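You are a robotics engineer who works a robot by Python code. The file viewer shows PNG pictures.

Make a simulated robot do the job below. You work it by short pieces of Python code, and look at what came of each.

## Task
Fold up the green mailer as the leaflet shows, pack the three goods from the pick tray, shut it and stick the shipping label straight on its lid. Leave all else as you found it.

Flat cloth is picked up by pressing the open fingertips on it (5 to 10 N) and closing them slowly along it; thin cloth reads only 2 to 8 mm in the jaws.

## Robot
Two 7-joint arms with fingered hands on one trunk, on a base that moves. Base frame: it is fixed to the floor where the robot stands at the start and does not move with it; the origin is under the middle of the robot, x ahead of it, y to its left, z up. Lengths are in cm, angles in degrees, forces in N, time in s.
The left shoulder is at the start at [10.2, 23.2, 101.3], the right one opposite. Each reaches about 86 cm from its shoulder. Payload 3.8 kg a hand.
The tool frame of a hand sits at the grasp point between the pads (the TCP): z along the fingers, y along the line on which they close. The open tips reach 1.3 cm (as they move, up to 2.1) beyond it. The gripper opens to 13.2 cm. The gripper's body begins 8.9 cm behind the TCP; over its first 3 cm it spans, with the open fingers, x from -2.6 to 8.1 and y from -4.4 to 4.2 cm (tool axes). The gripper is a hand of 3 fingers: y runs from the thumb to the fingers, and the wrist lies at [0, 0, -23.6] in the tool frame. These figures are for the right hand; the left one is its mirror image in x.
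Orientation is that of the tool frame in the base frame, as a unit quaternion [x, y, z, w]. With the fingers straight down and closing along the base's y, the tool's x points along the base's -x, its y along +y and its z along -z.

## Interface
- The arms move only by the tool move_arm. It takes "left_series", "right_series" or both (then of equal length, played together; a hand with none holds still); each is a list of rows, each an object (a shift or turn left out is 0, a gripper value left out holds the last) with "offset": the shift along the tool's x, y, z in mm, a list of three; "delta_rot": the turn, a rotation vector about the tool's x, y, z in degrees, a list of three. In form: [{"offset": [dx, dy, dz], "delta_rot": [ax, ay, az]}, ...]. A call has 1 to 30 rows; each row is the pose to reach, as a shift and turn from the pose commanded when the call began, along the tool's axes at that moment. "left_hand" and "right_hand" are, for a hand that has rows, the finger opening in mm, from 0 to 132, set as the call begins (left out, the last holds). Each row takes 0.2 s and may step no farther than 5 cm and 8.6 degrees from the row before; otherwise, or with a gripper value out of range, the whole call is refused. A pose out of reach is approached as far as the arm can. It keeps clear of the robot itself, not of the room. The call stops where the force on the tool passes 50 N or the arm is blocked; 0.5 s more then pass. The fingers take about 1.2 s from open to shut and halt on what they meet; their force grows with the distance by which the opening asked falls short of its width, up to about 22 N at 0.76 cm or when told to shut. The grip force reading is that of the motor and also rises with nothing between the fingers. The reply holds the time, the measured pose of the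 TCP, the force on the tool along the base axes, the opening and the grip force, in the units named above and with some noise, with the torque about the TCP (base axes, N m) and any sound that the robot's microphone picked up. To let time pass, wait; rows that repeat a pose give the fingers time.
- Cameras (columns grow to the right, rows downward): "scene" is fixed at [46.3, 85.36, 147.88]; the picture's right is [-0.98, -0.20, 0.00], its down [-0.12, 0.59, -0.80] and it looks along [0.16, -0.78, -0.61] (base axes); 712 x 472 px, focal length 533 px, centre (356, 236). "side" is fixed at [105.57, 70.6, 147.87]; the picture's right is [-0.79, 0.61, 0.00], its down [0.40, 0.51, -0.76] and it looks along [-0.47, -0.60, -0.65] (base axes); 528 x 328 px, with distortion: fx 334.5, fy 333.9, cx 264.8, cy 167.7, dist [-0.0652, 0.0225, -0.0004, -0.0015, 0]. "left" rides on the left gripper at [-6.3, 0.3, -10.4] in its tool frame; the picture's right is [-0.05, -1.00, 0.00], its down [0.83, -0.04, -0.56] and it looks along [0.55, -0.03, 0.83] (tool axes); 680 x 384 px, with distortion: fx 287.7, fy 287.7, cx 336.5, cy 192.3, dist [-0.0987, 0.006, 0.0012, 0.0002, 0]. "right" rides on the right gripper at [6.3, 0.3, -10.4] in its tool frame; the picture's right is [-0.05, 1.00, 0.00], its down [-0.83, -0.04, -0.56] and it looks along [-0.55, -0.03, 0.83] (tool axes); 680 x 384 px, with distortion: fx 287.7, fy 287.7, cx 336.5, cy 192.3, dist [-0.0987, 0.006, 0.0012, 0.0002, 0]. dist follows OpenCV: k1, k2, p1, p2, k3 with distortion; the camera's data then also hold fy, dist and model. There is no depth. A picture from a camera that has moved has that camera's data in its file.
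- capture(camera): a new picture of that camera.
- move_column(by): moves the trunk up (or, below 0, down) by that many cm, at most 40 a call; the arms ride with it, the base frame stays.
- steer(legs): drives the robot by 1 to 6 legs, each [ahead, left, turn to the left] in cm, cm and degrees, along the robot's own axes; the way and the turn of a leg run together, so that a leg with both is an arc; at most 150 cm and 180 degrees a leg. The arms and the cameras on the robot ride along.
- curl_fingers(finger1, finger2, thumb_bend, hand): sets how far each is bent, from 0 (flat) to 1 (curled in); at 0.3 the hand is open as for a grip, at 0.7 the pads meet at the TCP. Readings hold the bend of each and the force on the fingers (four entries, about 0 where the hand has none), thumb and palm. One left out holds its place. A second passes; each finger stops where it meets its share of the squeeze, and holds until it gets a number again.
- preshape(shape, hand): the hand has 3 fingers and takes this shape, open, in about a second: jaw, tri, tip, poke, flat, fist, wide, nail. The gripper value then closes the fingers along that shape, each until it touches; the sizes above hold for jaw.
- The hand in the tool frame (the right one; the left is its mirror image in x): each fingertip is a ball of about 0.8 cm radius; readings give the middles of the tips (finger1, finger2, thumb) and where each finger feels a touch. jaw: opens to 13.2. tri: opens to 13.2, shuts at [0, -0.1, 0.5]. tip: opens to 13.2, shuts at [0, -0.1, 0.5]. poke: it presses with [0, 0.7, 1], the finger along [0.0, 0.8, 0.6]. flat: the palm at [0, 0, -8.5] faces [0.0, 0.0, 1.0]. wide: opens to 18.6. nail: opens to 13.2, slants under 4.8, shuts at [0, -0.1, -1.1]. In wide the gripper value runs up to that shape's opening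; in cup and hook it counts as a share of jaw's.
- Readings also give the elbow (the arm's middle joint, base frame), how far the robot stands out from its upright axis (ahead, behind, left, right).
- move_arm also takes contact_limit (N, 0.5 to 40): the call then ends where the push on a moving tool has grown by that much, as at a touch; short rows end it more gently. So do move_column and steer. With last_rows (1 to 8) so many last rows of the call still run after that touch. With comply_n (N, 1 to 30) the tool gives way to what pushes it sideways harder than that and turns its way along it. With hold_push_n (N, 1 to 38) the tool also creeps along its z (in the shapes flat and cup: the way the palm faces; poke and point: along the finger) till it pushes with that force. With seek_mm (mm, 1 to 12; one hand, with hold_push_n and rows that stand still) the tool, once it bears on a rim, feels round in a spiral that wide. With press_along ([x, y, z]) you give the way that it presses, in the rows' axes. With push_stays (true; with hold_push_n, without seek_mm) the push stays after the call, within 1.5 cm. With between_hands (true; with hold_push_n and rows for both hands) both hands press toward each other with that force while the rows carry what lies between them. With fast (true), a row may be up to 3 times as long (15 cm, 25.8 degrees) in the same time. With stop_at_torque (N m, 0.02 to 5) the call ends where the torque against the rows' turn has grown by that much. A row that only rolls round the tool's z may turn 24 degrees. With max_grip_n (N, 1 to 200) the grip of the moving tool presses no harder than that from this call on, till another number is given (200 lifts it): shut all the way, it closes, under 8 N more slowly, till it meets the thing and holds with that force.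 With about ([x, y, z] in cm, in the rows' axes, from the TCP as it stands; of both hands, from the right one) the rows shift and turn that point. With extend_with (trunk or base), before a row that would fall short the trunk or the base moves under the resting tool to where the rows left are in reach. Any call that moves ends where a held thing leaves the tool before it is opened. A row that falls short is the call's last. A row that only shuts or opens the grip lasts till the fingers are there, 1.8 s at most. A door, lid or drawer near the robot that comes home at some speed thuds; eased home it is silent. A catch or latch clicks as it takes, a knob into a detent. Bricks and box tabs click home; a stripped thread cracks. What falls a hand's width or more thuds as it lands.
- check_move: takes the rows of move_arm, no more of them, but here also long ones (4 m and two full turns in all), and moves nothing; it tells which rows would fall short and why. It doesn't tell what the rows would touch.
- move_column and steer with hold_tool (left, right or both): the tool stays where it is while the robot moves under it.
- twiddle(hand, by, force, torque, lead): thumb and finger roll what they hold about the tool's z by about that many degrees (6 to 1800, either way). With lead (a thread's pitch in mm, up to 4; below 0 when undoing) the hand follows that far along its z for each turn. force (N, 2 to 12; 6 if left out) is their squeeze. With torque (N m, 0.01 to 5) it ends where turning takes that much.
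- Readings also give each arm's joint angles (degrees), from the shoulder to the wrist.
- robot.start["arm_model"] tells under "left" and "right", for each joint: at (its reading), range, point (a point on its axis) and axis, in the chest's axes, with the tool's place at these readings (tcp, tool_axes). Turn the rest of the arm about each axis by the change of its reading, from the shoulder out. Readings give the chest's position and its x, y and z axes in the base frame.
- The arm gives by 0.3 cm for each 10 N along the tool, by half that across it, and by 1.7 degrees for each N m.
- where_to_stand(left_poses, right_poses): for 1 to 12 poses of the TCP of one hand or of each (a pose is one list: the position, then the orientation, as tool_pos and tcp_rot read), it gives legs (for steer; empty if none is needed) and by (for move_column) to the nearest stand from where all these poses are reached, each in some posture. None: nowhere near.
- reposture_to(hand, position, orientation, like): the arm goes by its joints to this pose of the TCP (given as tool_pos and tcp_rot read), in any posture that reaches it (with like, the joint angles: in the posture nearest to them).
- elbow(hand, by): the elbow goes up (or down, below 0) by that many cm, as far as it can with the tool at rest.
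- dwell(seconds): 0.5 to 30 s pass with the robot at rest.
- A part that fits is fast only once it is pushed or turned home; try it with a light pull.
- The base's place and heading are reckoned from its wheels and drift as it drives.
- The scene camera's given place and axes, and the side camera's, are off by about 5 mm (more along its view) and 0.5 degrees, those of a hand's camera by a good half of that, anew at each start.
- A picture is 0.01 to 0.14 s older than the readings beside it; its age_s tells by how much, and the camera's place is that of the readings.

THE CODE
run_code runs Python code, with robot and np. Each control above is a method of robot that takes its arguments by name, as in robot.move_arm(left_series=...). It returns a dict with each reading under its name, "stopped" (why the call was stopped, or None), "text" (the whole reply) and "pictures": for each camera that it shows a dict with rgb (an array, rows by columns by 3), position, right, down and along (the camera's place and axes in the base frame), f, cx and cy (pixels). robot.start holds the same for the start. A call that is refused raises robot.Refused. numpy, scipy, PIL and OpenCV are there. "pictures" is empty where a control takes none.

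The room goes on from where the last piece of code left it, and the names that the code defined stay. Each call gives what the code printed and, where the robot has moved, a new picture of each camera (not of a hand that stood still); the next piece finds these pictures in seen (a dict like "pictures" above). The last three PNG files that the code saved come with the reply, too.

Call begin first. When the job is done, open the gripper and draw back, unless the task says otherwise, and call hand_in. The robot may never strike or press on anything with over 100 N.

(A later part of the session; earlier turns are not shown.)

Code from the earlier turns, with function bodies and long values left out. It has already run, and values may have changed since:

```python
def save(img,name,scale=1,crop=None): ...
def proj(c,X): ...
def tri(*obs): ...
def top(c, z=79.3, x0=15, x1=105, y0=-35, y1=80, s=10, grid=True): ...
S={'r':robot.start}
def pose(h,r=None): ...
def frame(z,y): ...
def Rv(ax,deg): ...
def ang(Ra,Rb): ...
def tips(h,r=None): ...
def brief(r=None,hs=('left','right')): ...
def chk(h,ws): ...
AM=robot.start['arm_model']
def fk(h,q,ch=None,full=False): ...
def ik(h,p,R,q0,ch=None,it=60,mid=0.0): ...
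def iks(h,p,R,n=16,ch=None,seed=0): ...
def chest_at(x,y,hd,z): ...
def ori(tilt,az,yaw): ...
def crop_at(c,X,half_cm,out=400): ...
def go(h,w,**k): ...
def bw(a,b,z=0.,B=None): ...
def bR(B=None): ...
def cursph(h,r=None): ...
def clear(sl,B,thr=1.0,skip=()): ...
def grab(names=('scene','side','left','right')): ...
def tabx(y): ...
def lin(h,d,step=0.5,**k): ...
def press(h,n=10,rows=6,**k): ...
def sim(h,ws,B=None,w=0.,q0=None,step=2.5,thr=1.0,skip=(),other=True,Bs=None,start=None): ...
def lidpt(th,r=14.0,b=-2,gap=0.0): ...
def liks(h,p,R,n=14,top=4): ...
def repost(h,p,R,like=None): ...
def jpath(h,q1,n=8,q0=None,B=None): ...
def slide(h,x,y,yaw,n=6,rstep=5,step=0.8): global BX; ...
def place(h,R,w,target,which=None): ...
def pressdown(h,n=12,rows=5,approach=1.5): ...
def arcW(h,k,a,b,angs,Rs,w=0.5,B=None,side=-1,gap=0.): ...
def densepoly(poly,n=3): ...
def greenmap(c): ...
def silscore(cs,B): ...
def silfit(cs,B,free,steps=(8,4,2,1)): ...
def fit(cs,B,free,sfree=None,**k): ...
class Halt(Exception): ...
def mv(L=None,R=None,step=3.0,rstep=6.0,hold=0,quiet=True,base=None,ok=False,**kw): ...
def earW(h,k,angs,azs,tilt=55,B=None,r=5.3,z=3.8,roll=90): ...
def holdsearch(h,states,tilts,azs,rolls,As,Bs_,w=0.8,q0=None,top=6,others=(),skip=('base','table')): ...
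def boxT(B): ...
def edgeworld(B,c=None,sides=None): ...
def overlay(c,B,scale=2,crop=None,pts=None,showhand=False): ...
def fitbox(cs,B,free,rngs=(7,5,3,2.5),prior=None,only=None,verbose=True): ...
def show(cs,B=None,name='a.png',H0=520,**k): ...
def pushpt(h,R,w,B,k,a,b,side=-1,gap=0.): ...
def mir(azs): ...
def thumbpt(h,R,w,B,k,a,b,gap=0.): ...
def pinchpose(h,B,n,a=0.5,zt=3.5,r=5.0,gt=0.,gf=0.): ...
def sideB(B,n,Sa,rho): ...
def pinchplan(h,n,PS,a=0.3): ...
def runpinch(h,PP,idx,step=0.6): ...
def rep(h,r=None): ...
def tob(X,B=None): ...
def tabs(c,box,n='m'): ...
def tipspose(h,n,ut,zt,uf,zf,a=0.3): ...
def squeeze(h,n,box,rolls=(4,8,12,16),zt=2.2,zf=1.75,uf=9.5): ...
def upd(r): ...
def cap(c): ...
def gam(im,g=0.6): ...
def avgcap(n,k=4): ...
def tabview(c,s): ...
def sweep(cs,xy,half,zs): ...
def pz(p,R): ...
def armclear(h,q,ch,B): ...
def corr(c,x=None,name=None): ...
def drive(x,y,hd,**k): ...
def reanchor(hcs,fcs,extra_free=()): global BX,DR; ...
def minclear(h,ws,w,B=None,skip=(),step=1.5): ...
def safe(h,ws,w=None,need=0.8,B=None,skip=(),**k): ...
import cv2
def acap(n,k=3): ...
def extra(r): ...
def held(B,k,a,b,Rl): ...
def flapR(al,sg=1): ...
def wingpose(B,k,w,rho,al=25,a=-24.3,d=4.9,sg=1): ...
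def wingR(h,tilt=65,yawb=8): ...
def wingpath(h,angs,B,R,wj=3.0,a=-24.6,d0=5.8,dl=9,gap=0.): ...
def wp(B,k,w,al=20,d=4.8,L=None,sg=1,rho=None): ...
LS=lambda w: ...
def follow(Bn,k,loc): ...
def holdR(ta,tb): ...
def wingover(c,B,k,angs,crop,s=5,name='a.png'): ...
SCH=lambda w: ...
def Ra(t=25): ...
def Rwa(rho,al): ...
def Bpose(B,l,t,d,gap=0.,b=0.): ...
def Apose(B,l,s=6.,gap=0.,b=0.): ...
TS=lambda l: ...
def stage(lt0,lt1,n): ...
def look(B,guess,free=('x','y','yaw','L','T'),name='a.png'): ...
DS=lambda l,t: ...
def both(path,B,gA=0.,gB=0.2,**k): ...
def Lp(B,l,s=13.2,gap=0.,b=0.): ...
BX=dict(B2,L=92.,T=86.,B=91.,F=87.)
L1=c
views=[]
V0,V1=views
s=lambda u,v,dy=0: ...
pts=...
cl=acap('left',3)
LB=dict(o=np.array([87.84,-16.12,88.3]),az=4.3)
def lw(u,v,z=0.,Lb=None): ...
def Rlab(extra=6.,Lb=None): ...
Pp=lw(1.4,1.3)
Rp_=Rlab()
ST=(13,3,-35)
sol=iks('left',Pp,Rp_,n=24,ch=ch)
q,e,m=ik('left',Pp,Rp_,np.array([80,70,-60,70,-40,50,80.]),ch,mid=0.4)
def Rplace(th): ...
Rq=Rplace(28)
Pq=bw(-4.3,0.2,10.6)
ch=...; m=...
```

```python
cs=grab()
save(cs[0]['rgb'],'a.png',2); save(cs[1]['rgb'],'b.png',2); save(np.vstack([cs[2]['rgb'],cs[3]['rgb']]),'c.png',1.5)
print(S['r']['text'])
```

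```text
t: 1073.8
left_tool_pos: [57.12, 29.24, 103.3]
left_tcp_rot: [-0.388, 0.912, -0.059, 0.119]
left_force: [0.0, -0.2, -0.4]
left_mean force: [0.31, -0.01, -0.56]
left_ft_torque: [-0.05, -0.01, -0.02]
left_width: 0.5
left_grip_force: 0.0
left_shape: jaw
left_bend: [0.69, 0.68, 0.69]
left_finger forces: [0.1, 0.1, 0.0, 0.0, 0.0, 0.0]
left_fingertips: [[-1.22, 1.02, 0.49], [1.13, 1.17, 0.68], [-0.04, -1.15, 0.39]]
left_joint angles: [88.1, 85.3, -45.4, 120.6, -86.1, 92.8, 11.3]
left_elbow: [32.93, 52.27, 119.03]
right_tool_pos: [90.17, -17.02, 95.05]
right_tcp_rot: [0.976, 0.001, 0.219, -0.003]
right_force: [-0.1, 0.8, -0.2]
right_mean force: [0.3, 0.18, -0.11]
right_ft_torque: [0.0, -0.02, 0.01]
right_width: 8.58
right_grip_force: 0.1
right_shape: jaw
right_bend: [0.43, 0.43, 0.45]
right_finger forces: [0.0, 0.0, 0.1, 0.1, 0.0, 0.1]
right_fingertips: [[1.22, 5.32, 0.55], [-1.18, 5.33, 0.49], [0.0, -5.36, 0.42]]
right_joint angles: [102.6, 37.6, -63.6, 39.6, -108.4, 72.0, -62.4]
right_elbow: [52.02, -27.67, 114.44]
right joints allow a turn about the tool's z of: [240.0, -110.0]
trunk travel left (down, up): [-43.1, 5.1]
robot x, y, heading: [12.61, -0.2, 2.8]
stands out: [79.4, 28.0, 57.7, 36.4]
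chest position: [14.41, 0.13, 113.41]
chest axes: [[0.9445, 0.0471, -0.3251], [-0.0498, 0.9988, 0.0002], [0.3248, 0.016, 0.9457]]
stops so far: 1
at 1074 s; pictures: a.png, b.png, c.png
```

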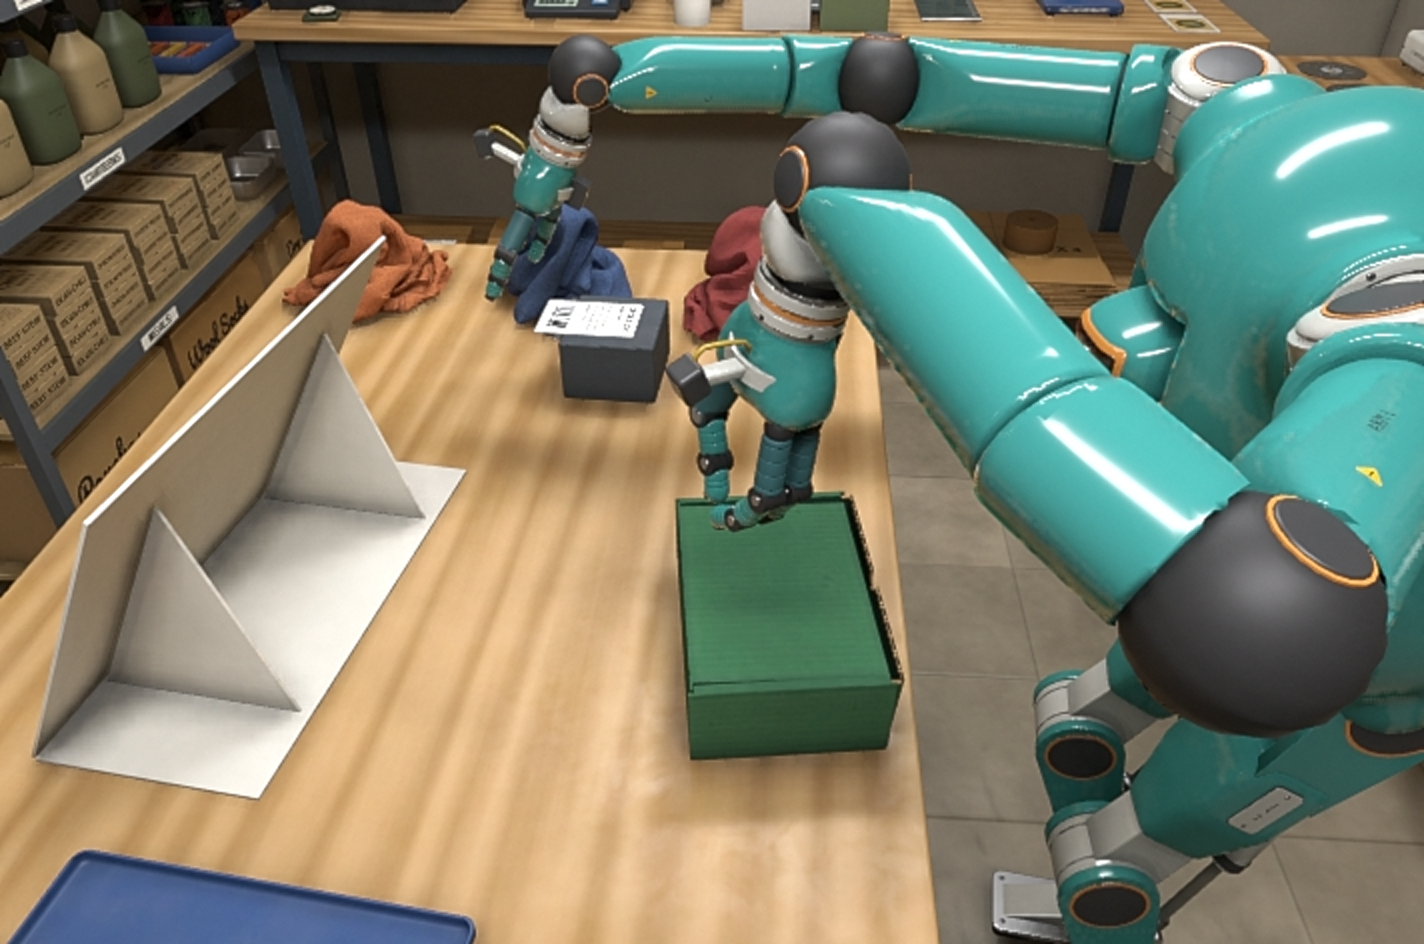

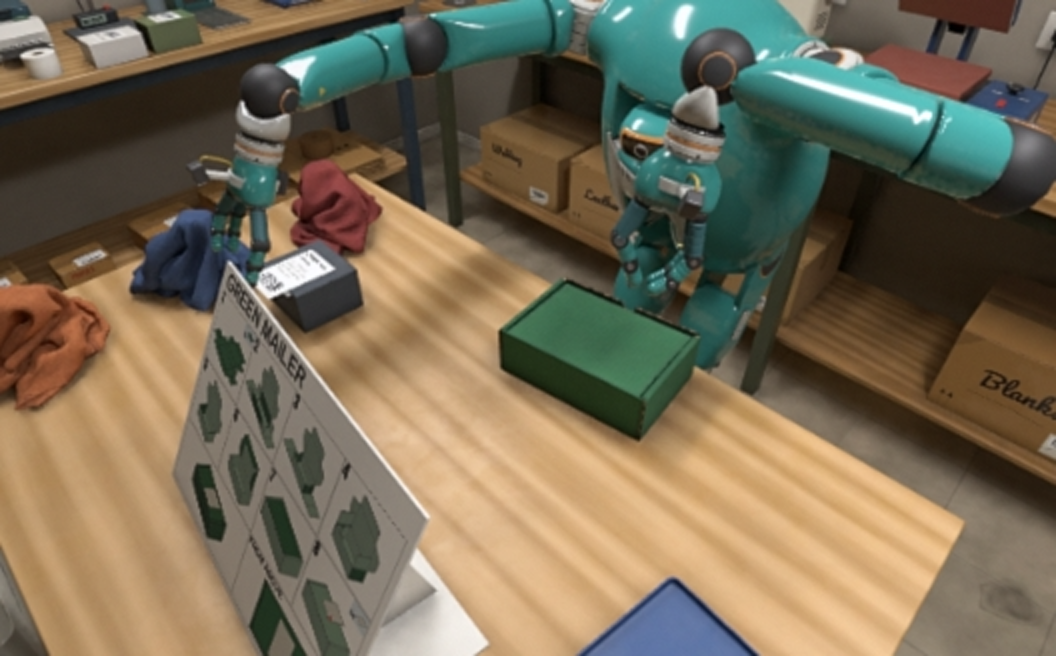

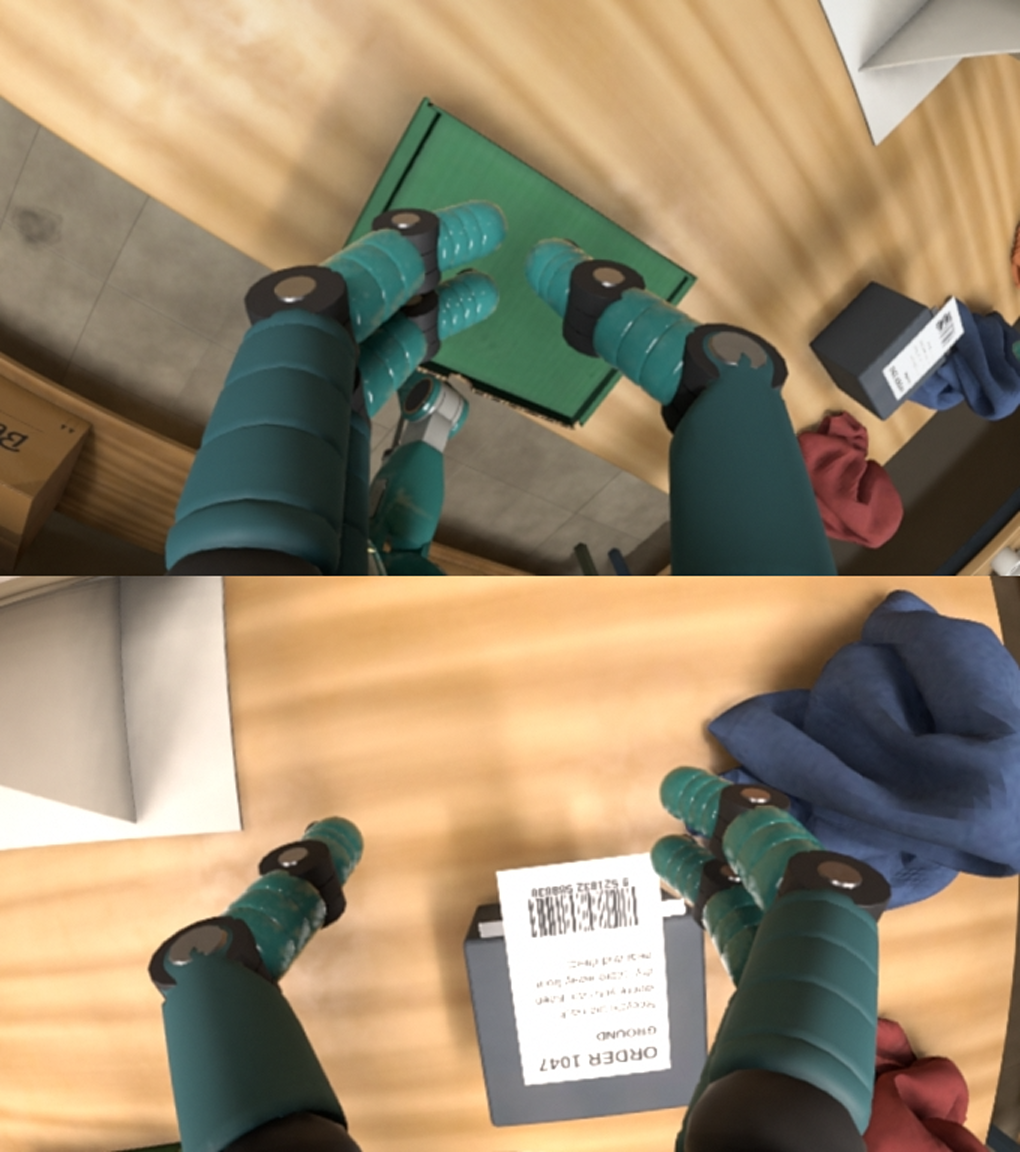

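```python
p,R=pose('right')
ws=[(np.array([86,-18,104.]),R),(np.array([52,-27,104.]),ori(15,0,270))]
sim('right',ws,w=2) if False else None
print(minclear('right',ws,8.6)); print(chk('right',ws))
safe('right',ws,w=2); brief(); print(S['r']['right_joint angles'],S['r']['right_elbow'],S['r']['stands out'])
```

```text
('upper', 'upper', 35.6)
every row is in reach
right fingertips at the last pose, as now bent (base frame): [[53.2, -32.2, 104.0], [50.8, -32.2, 103.4], [52.0, -21.5, 103.8]]
t 1077.4 stopped: None {}
  left [ 57.11  29.29 103.28] z [ 0.26 -0.02 -0.97] y [-0.69  0.69 -0.2 ] F [-0.1, 0.2, -0.3] w 0.5 g 0.1 ff [0.0, 0.1, 0.0, 0.1, 0.0, 0.0]
  right [ 51.85 -26.91 104.09] z [ 0.26  0.   -0.97] y [ 0. -1.  0.] F [0.5, -0.5, 0.1] w 1.89 g 0.1 ff [0.0, 0.1, 0.1, 0.0, 0.1, 0.1]
[93.0, 100.7, -48.3, 135.5, -77.3, 88.7, -25.7] [30.83, -52.42, 123.23] [49.9, 28.0, 57.8, 60.3]
at 1077 s; pictures: scene, right, side
```

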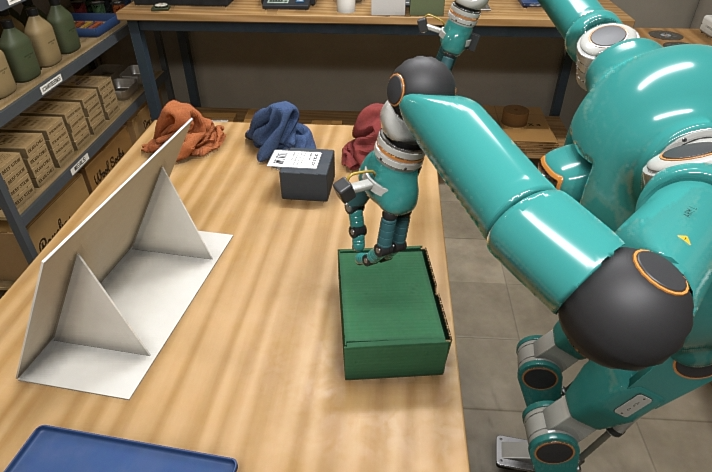

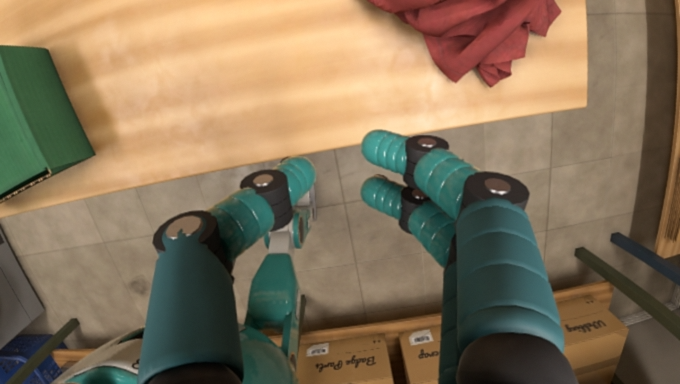

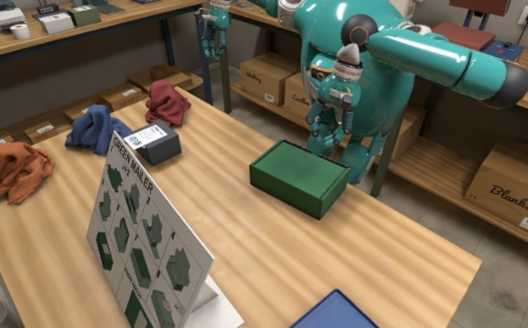

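```python
drive(12.6,3,-35); brief(); print(S['r']['stands out'],S['r']['chest position'])
```

```text
base [12.63, 2.66, -34.8] None {}
t 1080.0 stopped: None {}
  left [ 65.49  -1.18 103.27] z [ 0.2  -0.17 -0.97] y [-0.13  0.97 -0.2 ] F [0.3, 0.0, -0.1] w 0.5 g 0.1 ff [0.0, 0.0, 0.0, 0.0, 0.0, 0.0]
  right [ 27.   -42.38 104.07] z [ 0.2  -0.16 -0.97] y [-0.61 -0.79 -0.  ] F [0.0, -0.2, -0.5] w 1.89 g 0.0 ff [0.0, 0.0, 0.0, 0.0, 0.1, 0.0]
[49.9, 28.0, 57.7, 60.3] [13.82, 1.94, 113.32]
at 1080 s; pictures: scene, right, left, side
```

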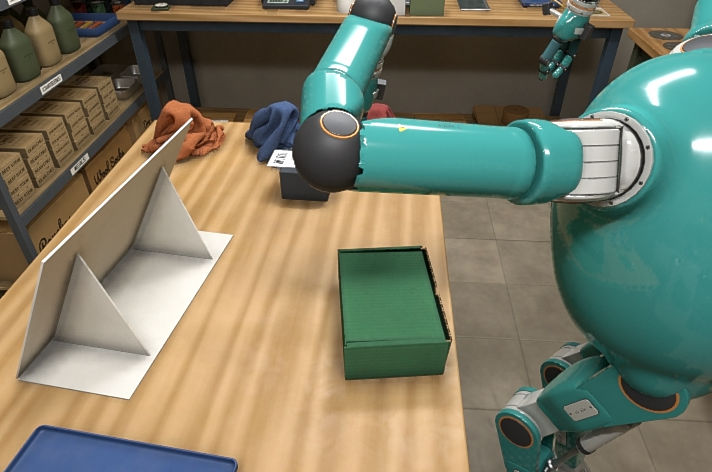

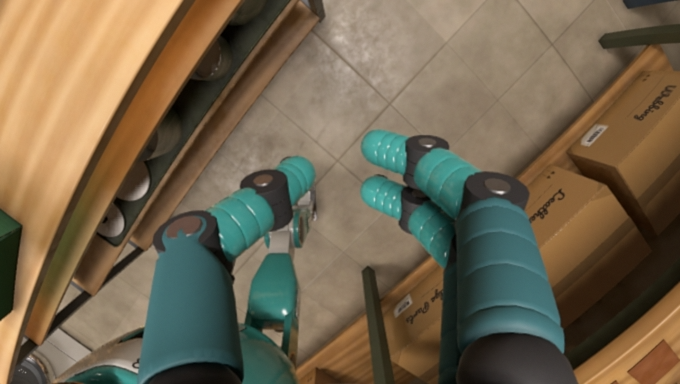

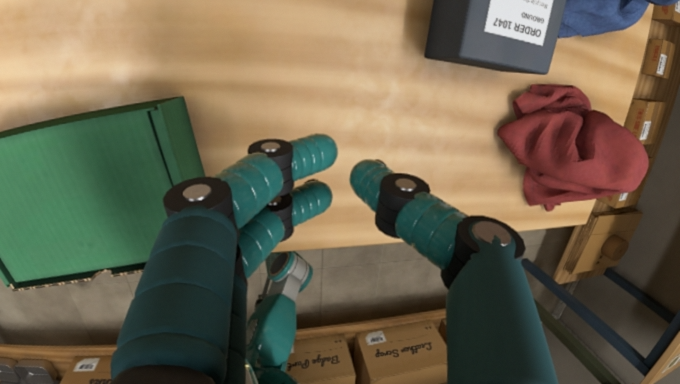

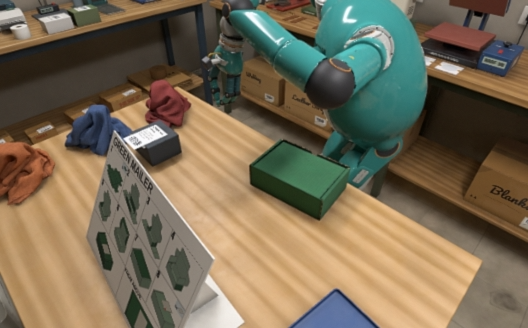

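```python
c0=acap('left')
safe('left',(np.array([78,-10,100.]),ori(20,0,95)),w=10); c1=acap('left')
safe('left',(np.array([78,-24,100.]),ori(20,0,95))); c2=acap('left')
print(S['r']['left_joint angles'],S['r']['chest position'])
ims=[top(c,88.3,70,94,-32,-8,25) for c in (c1,c2)]
save(np.hstack(ims),'a.png'); save(np.vstack([c1['rgb'],c2['rgb']]),'b.png',1.5)
```

```text
[108.8, 34.8, -63.4, 51.5, -113.1, 95.1, -12.6] [13.83, 1.94, 113.32]
at 1083 s; pictures: scene, left, side, a.png, b.png
```

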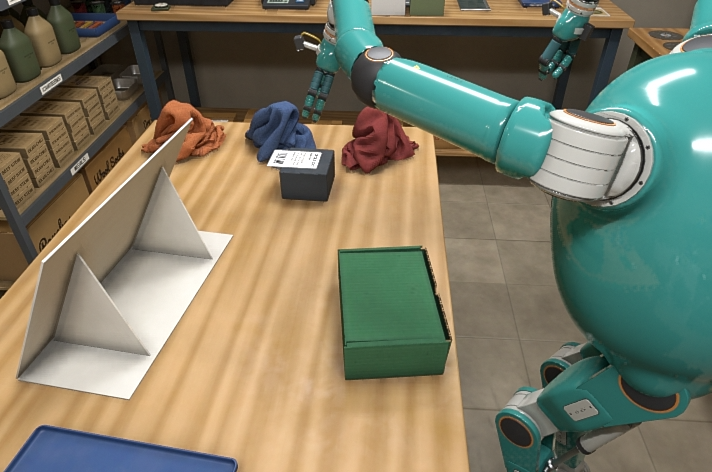

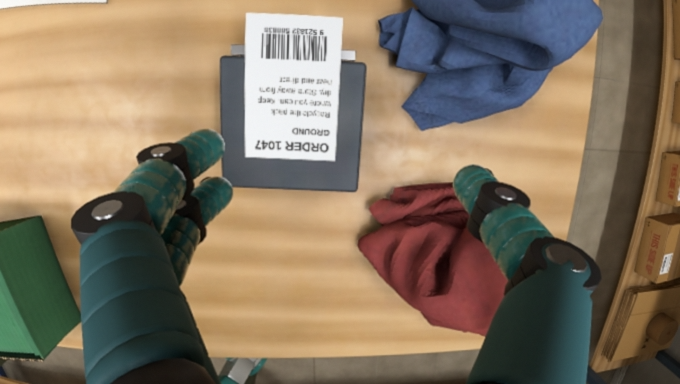

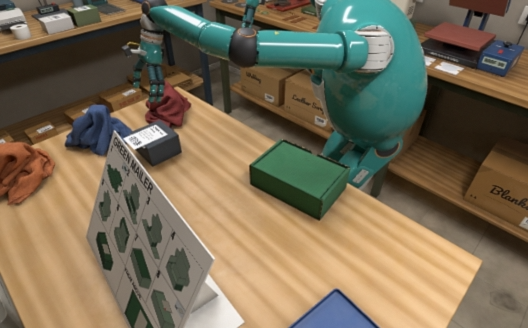

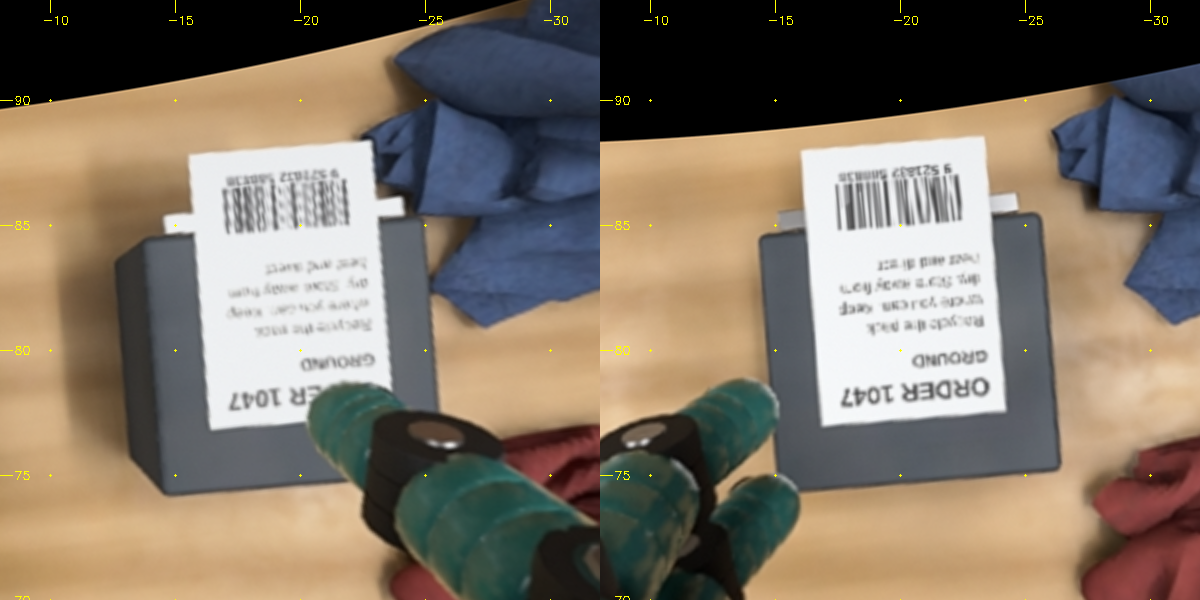

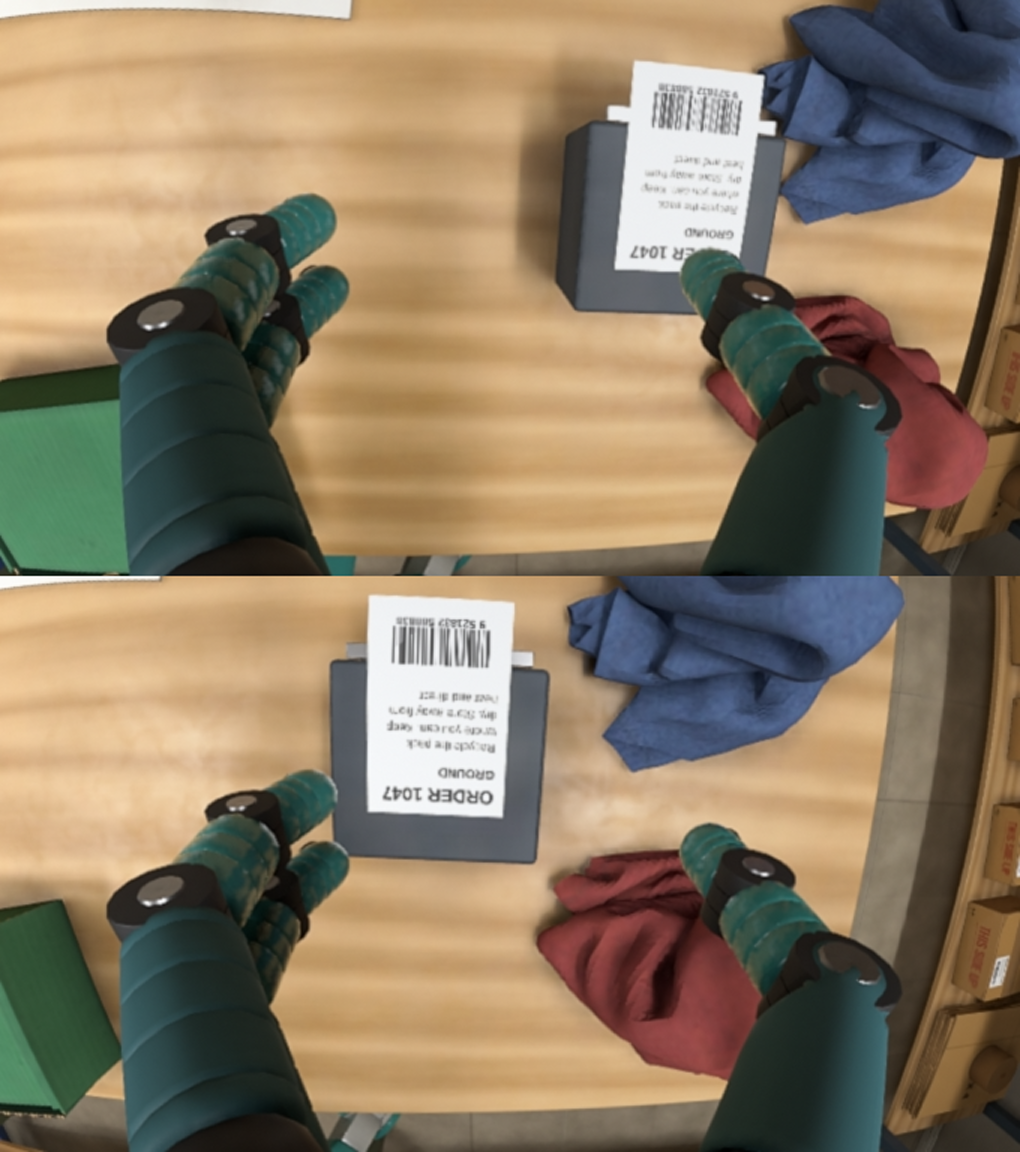

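```python
def uvtop(c,px,py,z=88.3,x1=94,y1=-8,s=25): return proj(c,[x1-py/s,y1-px/s,z])[0]
cor1={'FL':(189,154),'FR':(372,141),'NL':(210,430)}
cor2={'FL':(802-600,150),'FR':(985-600,137),'NL':(822-600,426),'NR':(1006-600,412)}
for k in cor1: print(k,tri((c1,uvtop(c1,*cor1[k])),(c2,uvtop(c2,*cor2[k]))))
print(c1['position'],c2['position'])
cs=[acap('scene'),acap('side')]
for z in (87.5,88.3):
    save(np.hstack([top(c,z,70,94,-32,-8,20) for c in cs+[c0]]),'a%d.png'%int(z))
LBk=dict(LB)
```

```text
FL (array([ 88.19, -15.82,  87.41]), [0.08, 0.08])
FR (array([ 88.72, -23.41,  87.43]), [0.08, 0.08])
NL (array([ 76.74, -16.66,  87.48]), [0.08, 0.08])
[ 80.86  -8.81 111.64] [ 80.86 -23.   111.87]
at 1083 s; pictures: a87.png, a88.png
```

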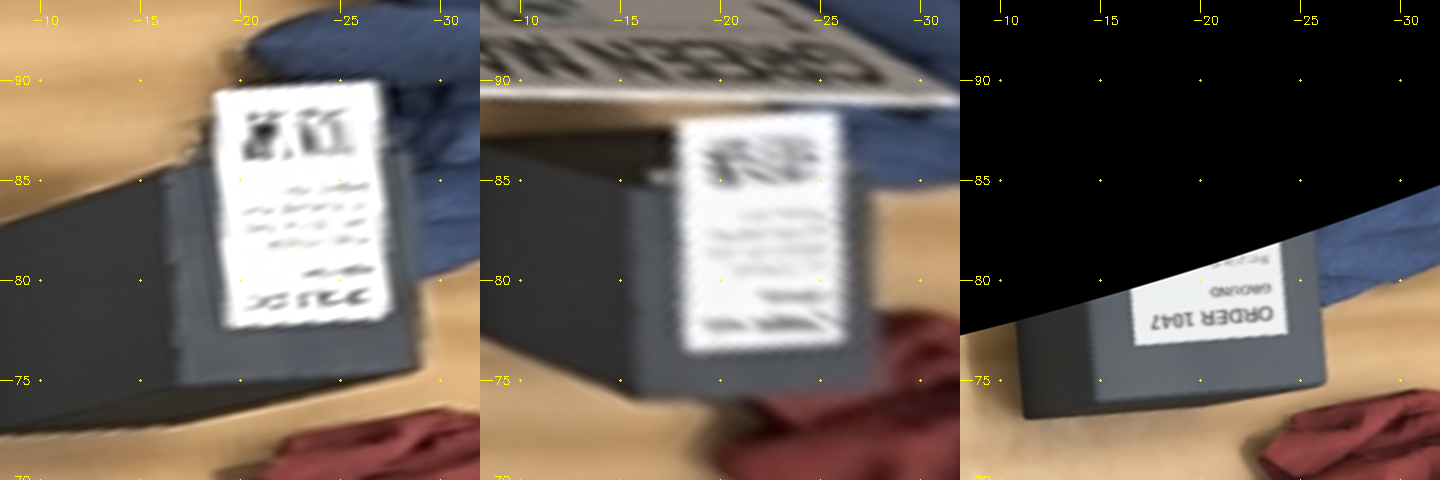

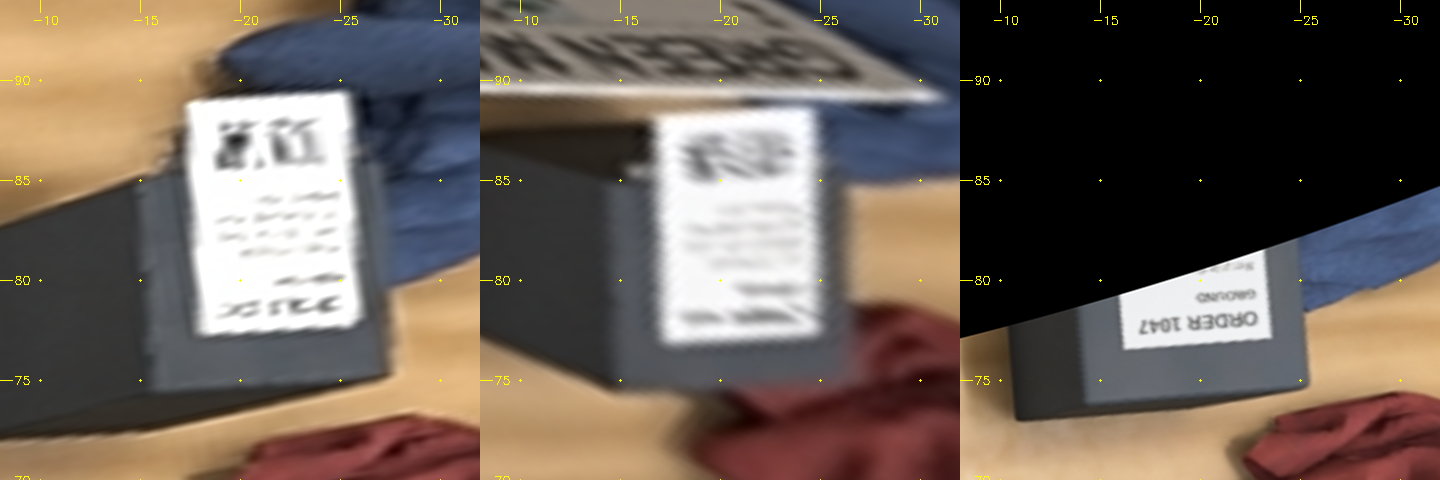

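```python
LB={'o':np.array([88.1,-15.85,87.7]),'az':4.1}
Rt=Rlab(6)
print(AM['left']['range'])
ws=[(np.array([76,-8,103.]),ori(20,-40,100)),(np.array([76,-10,104.]),ori(45,-70,145)),(np.array([78,-10,104.]),ori(60,-80,190)),(np.array([80,-10,103.]),ori(75,-80,235)),(np.array([82,-10,102.]),ori(85,-80,280))]
q=sim('left',ws,w=3)
print(chk('left',ws))
print(ang(ori(90,-79.9,280.1),Rt))
for z in (113.3,110,107,104):
    ch=chest_at(12.63,2.66,-34.8,z); qq,e,m=ik('left',lw(1.4,1.3),Rt,q,ch,mid=0.5); print(z,qq.round(),round(e,2),round(m),fk('left',qq,ch,True)[2][3])
```

```text
[[-66.0, 170.0], [-23.0, 147.0], [-147.0, 147.0], [2.0, 144.0], [-164.0, 164.0], [-115.0, 115.0], [-172.0, 172.0]]
0 [ 76.  -8. 103.] err 0.0 margin 20 [105  77 -69  97 -91  82   0] {} 
1 [ 76. -10. 104.] err 0.0 margin 37 [ 92  90 -64 106 -83  46  41] {} 
2 [ 78. -10. 104.] err 0.0 margin 39 [ 79  92 -59 100 -53  30  55] {} 
3 [ 80. -10. 103.] err 0.0 margin 45 [ 62  88 -48  96 -19  21  61] {} 
4 [ 82. -10. 102.] err 0.0 margin 49 [ 55  81 -43  89   4  25  77] {} 
every row is in reach
left fingertips at the last pose, as now bent (base frame): [[81.0, -11.2, 107.7], [83.4, -10.8, 107.7], [82.1, -9.9, 96.1]]
2.7756127702558973e-14
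113.3 [ 59.  52. -44.  52.  -0.  41.  62.] 0.0 50 [59.98 22.7  97.83]
110 [ 60.  58. -42.  62.   0.  36.  65.] 0.0 60 [60.99 24.9  96.01]
107 [ 62.  63. -41.  69.   1.  32.  68.] 0.0 67 [61.84 26.37 94.58]
104 [ 65.  68. -41.  75.   2.  29.  70.] 0.0 69 [62.63 27.52 93.32]
at 1083 s; pictures: scene, side
```

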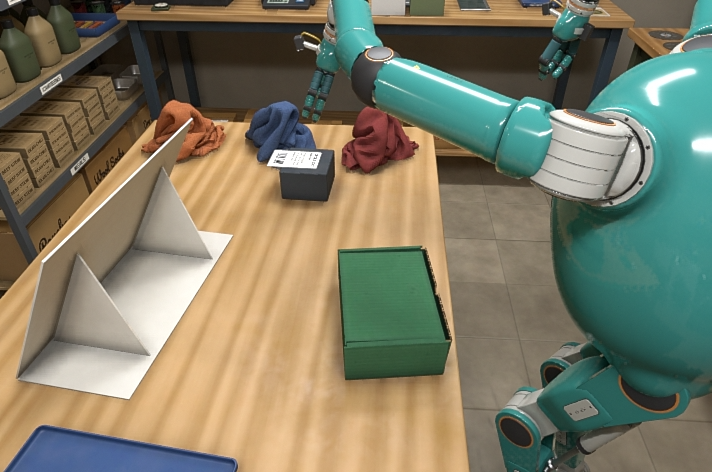

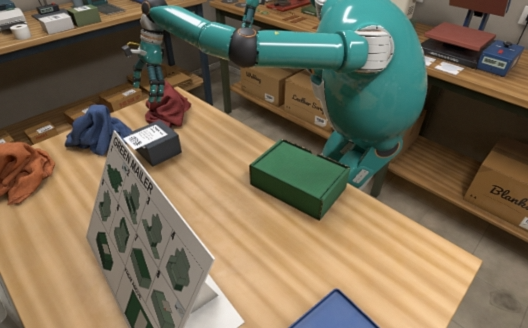

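```python
safe('left',ws[:3],w=3.5); print(S['r']['left_joint angles'],S['r']['left_elbow'])
safe('left',ws[3:]); print(S['r']['left_joint angles'],S['r']['left_elbow']); brief()
```

```text
[56.7, 81.9, -25.9, 99.3, -72.4, 42.3, 66.3] [59.24, 35.49, 110.7]
[43.8, 70.4, -19.5, 88.3, -34.5, 29.1, 106.3] [57.51, 34.92, 103.15]
t 1091.8 stopped: None {}
  left [ 82.14  -9.93 102.05] z [ 0.17 -0.98 -0.08] y [ 0.01 -0.08  1.  ] F [0.8, -0.7, -0.6] w 3.5 g 0.1 ff [0.0, 0.0, 0.0, 0.0, 0.0, 0.1]
  right [ 27.15 -42.45 104.15] z [ 0.2  -0.16 -0.97] y [-0.61 -0.79  0.  ] F [-0.2, 0.3, 0.5] w 1.89 g 0.1 ff [0.1, 0.0, 0.0, 0.0, 0.0, 0.0]
at 1092 s; pictures: scene, left, side
```

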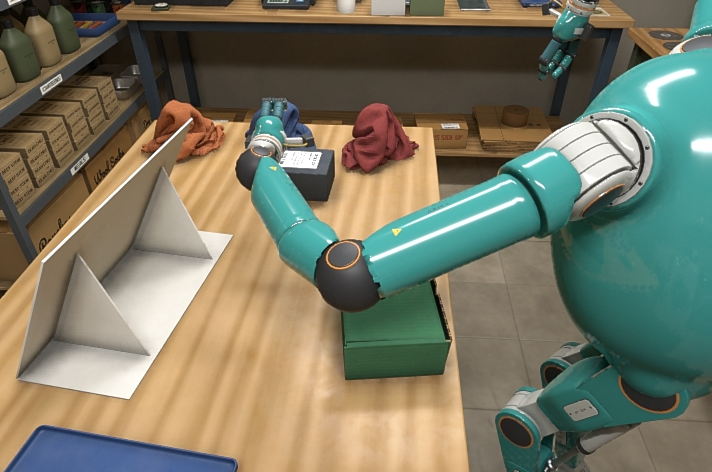

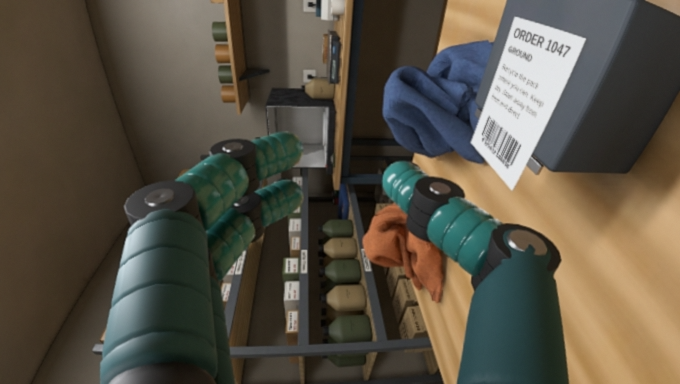

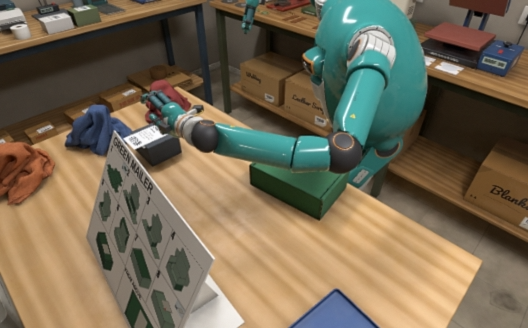

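```python
ca=acap('left')
r=upd(robot.elbow(hand='left',by=11)); print(r['left_joint angles'],r['left_elbow'],r['stopped'])
Rt=Rlab(6); Pg=lw(1.35,1.3); 
pre=Pg-Rt[:,2]*7
safe('left',(pre+[0,0,8],Rt)); print(S['r']['left_joint angles'],S['r']['left_elbow'],clear(cursph('left'),BX,8))
cb=acap('left')
safe('left',(pre+[0,0,4],Rt),need=2); print(S['r']['left_joint angles'],S['r']['left_elbow'],clear(cursph('left'),BX,8))
```

```text
[71.5, 86.7, -67.7, 89.9, 30.5, 28.0, 57.1] [59.69, 34.71, 113.78] None
[65.8, 74.0, -65.7, 71.9, 30.9, 39.3, 51.4] [60.71, 30.74, 107.34] []
[62.7, 69.8, -65.0, 66.9, 30.7, 42.2, 48.5] [60.32, 29.91, 104.78] [('table', 'thprox', 5.3)]
at 1096 s; pictures: scene, left, side
```

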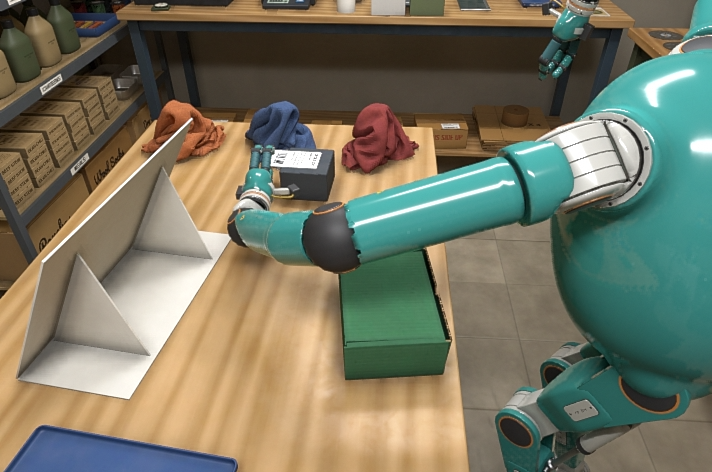

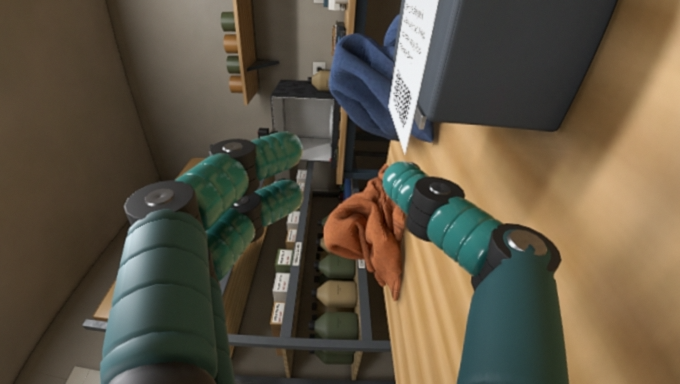

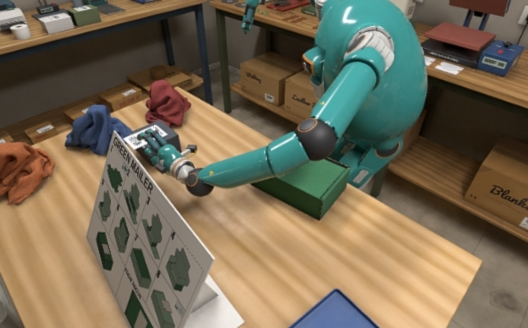

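```python
cc=acap('left')
safe('left',(pre+[0,0,0.8],Rt),w=2.2,need=1.0); print(S['r']['left_joint angles'],S['r']['left_elbow'],clear(cursph('left'),BX,8)); brief()
cd=acap('left')
X=lw(0,0)
ims=[]
for c in (ca,cb,cc,cd):
    im=crop_at(c,X,5,500).copy(); cv2.circle(im,(250,250),2,(255,0,0),-1); ims.append(im)
save(np.vstack([np.hstack(ims[:2]),np.hstack(ims[2:])]),'a.png')
```

```text
[61.8, 65.5, -65.7, 60.6, 29.4, 45.9, 48.0] [60.44, 28.43, 103.05] [('B', 'fore', 6.5), ('L', 'fore', 6.4), ('table', 'thprox', 2.7)]
t 1096.5 stopped: None {}
  left [ 85.55 -10.39  88.55] z [ 0.17 -0.99  0.  ] y [-0.  0.  1.] F [-0.3, 0.0, 0.6] w 2.31 g 0.1 ff [0.1, 0.1, 0.0, 0.0, 0.0, 0.1]
  right [ 27.15 -42.45 104.15] z [ 0.2  -0.16 -0.97] y [-0.61 -0.79  0.  ] F [0.3, 0.7, 0.1] w 1.89 g 0.1 ff [0.0, 0.0, 0.0, 0.1, 0.0, 0.0]
at 1096 s; pictures: scene, left, side, a.png
```

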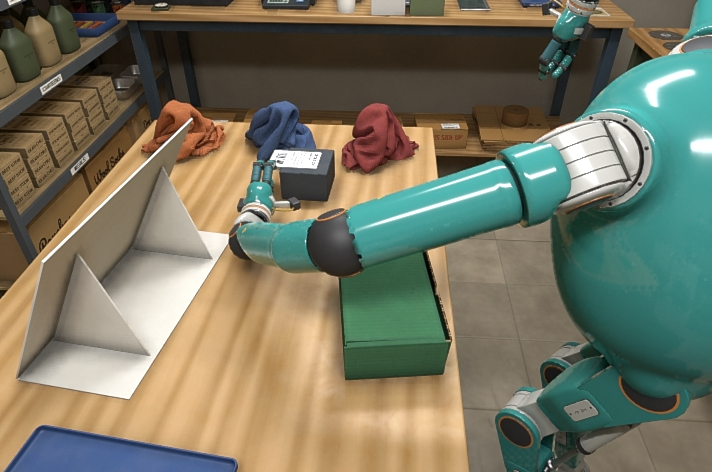

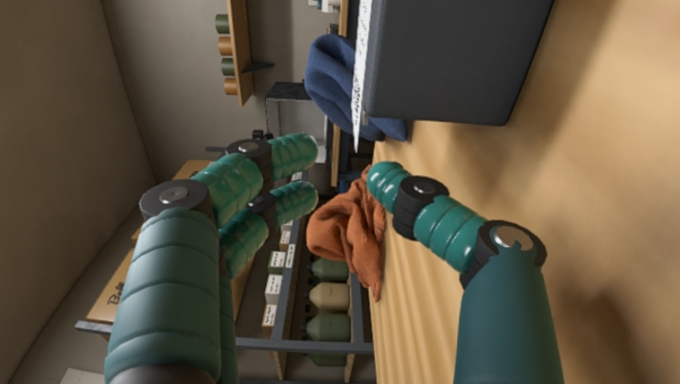

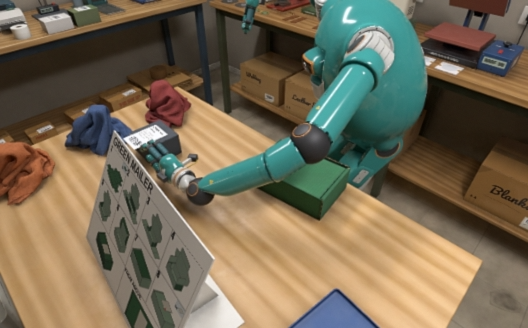

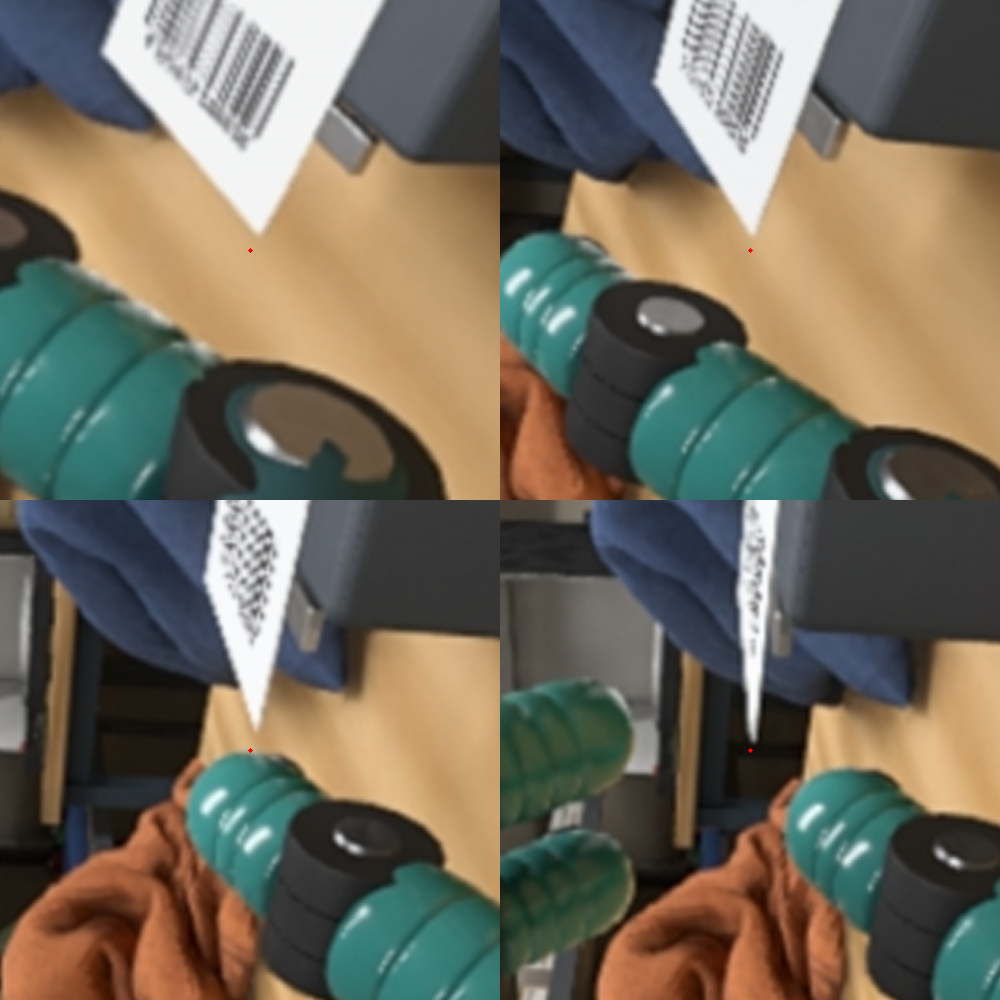

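```python
def uncrop(c,X,half,out,px,py):
    uv=proj(c,X)[0]; d=(np.array(X)-c['position'])@c['along']; hp=half*c['f']/d
    return (uv[0]-hp+px*2*hp/out,uv[1]-hp+py*2*hp/out)
U=lambda c,px,py:(c,uncrop(c,X,5,500,px,py))
FL=tri(U(ca,260,236),U(cb,253,238),U(cc,257,236),U(cd,253,246)); print('FL',FL)
FR=tri(U(ca,101,50),U(cb,152,80),U(cc,204,76)); print('FR',FR)
PB=tri(U(ca,354,168),U(cb,329,157),U(cc,302,147),U(cd,273,154)); print('bar',PB)
print(tri(U(ca,260,236),U(cb,253,238),U(cc,257,236),U(cd,253,246),(c1,uvtop(c1,*cor1['FL'])),(c2,uvtop(c2,*cor2['FL']))))
print(S['r']['left_fingertips'])
# where do the tips project?
im=cd['rgb'].copy()
for t in tips('left'): 
    uv=proj(cd,t)[0]; cv2.circle(im,(int(round(uv[0])),int(round(uv[1]))),1,(255,0,0),-1)
save(im,'a.png',4,(240,100,460,240))
```

```text
FL (array([ 87.85, -15.9 ,  87.64]), [0.09, 0.07, 0.06, 0.15])
FR (array([ 88.34, -23.43,  87.78]), [0.04, 0.11, 0.11])
bar (array([ 85.17, -14.92,  87.55]), [0.1, 0.03, 0.07, 0.14])
(array([ 87.97, -15.92,  87.62]), [0.18, 0.11, 0.15, 0.07, 0.18, 0.22])
[[-1.25, 1.78, 0.46], [1.2, 1.81, 0.42], [0.09, -1.84, 0.33]]
at 1096 s; pictures: a.png
```

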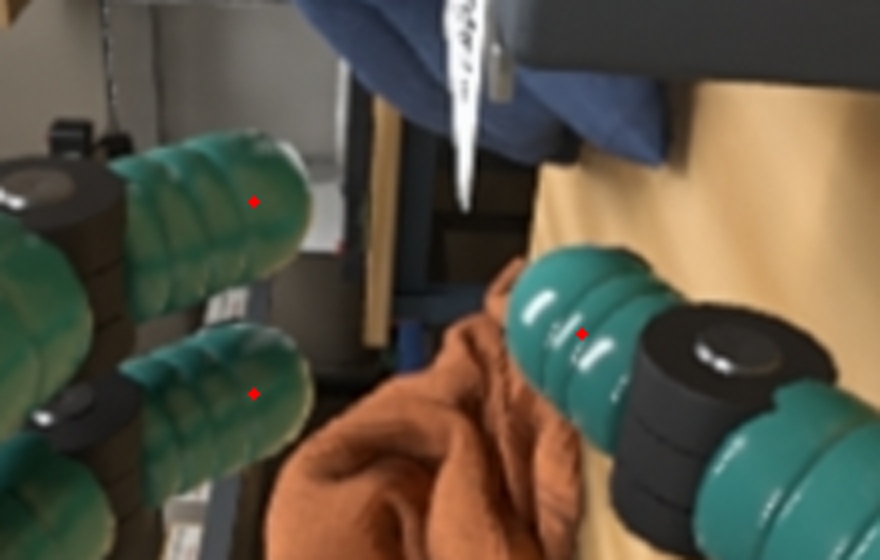

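```python
LB={'o':np.array([87.87,-15.9,87.66]),'az':4.0}
Rt=Rlab(6); Pg=lw(1.45,1.15); print(Pg)
safe('left',(Pg-Rt[:,2]*4.5,Rt),need=1.0)
r=go('left',(Pg,Rt),step=0.5,contact_limit=2.5,hold=2); brief(r,('left',)); print(r['left_elbow'])
ce=acap('left'); save(ce['rgb'],'a.png',4,(220,40,500,260))
```

```text
[ 86.5  -17.15  87.66]
t 1099.9 stopped: None {}
  left [ 86.4  -17.38  87.55] z [ 0.18 -0.98 -0.  ] y [ 0. -0.  1.] F [0.6, 1.5, -0.1] w 2.32 g 0.0 ff [0.0, 0.0, 0.0, 0.1, 0.1, 0.1]
[61.34, 22.44, 101.27]
at 1100 s; pictures: scene, left, side, a.png
```

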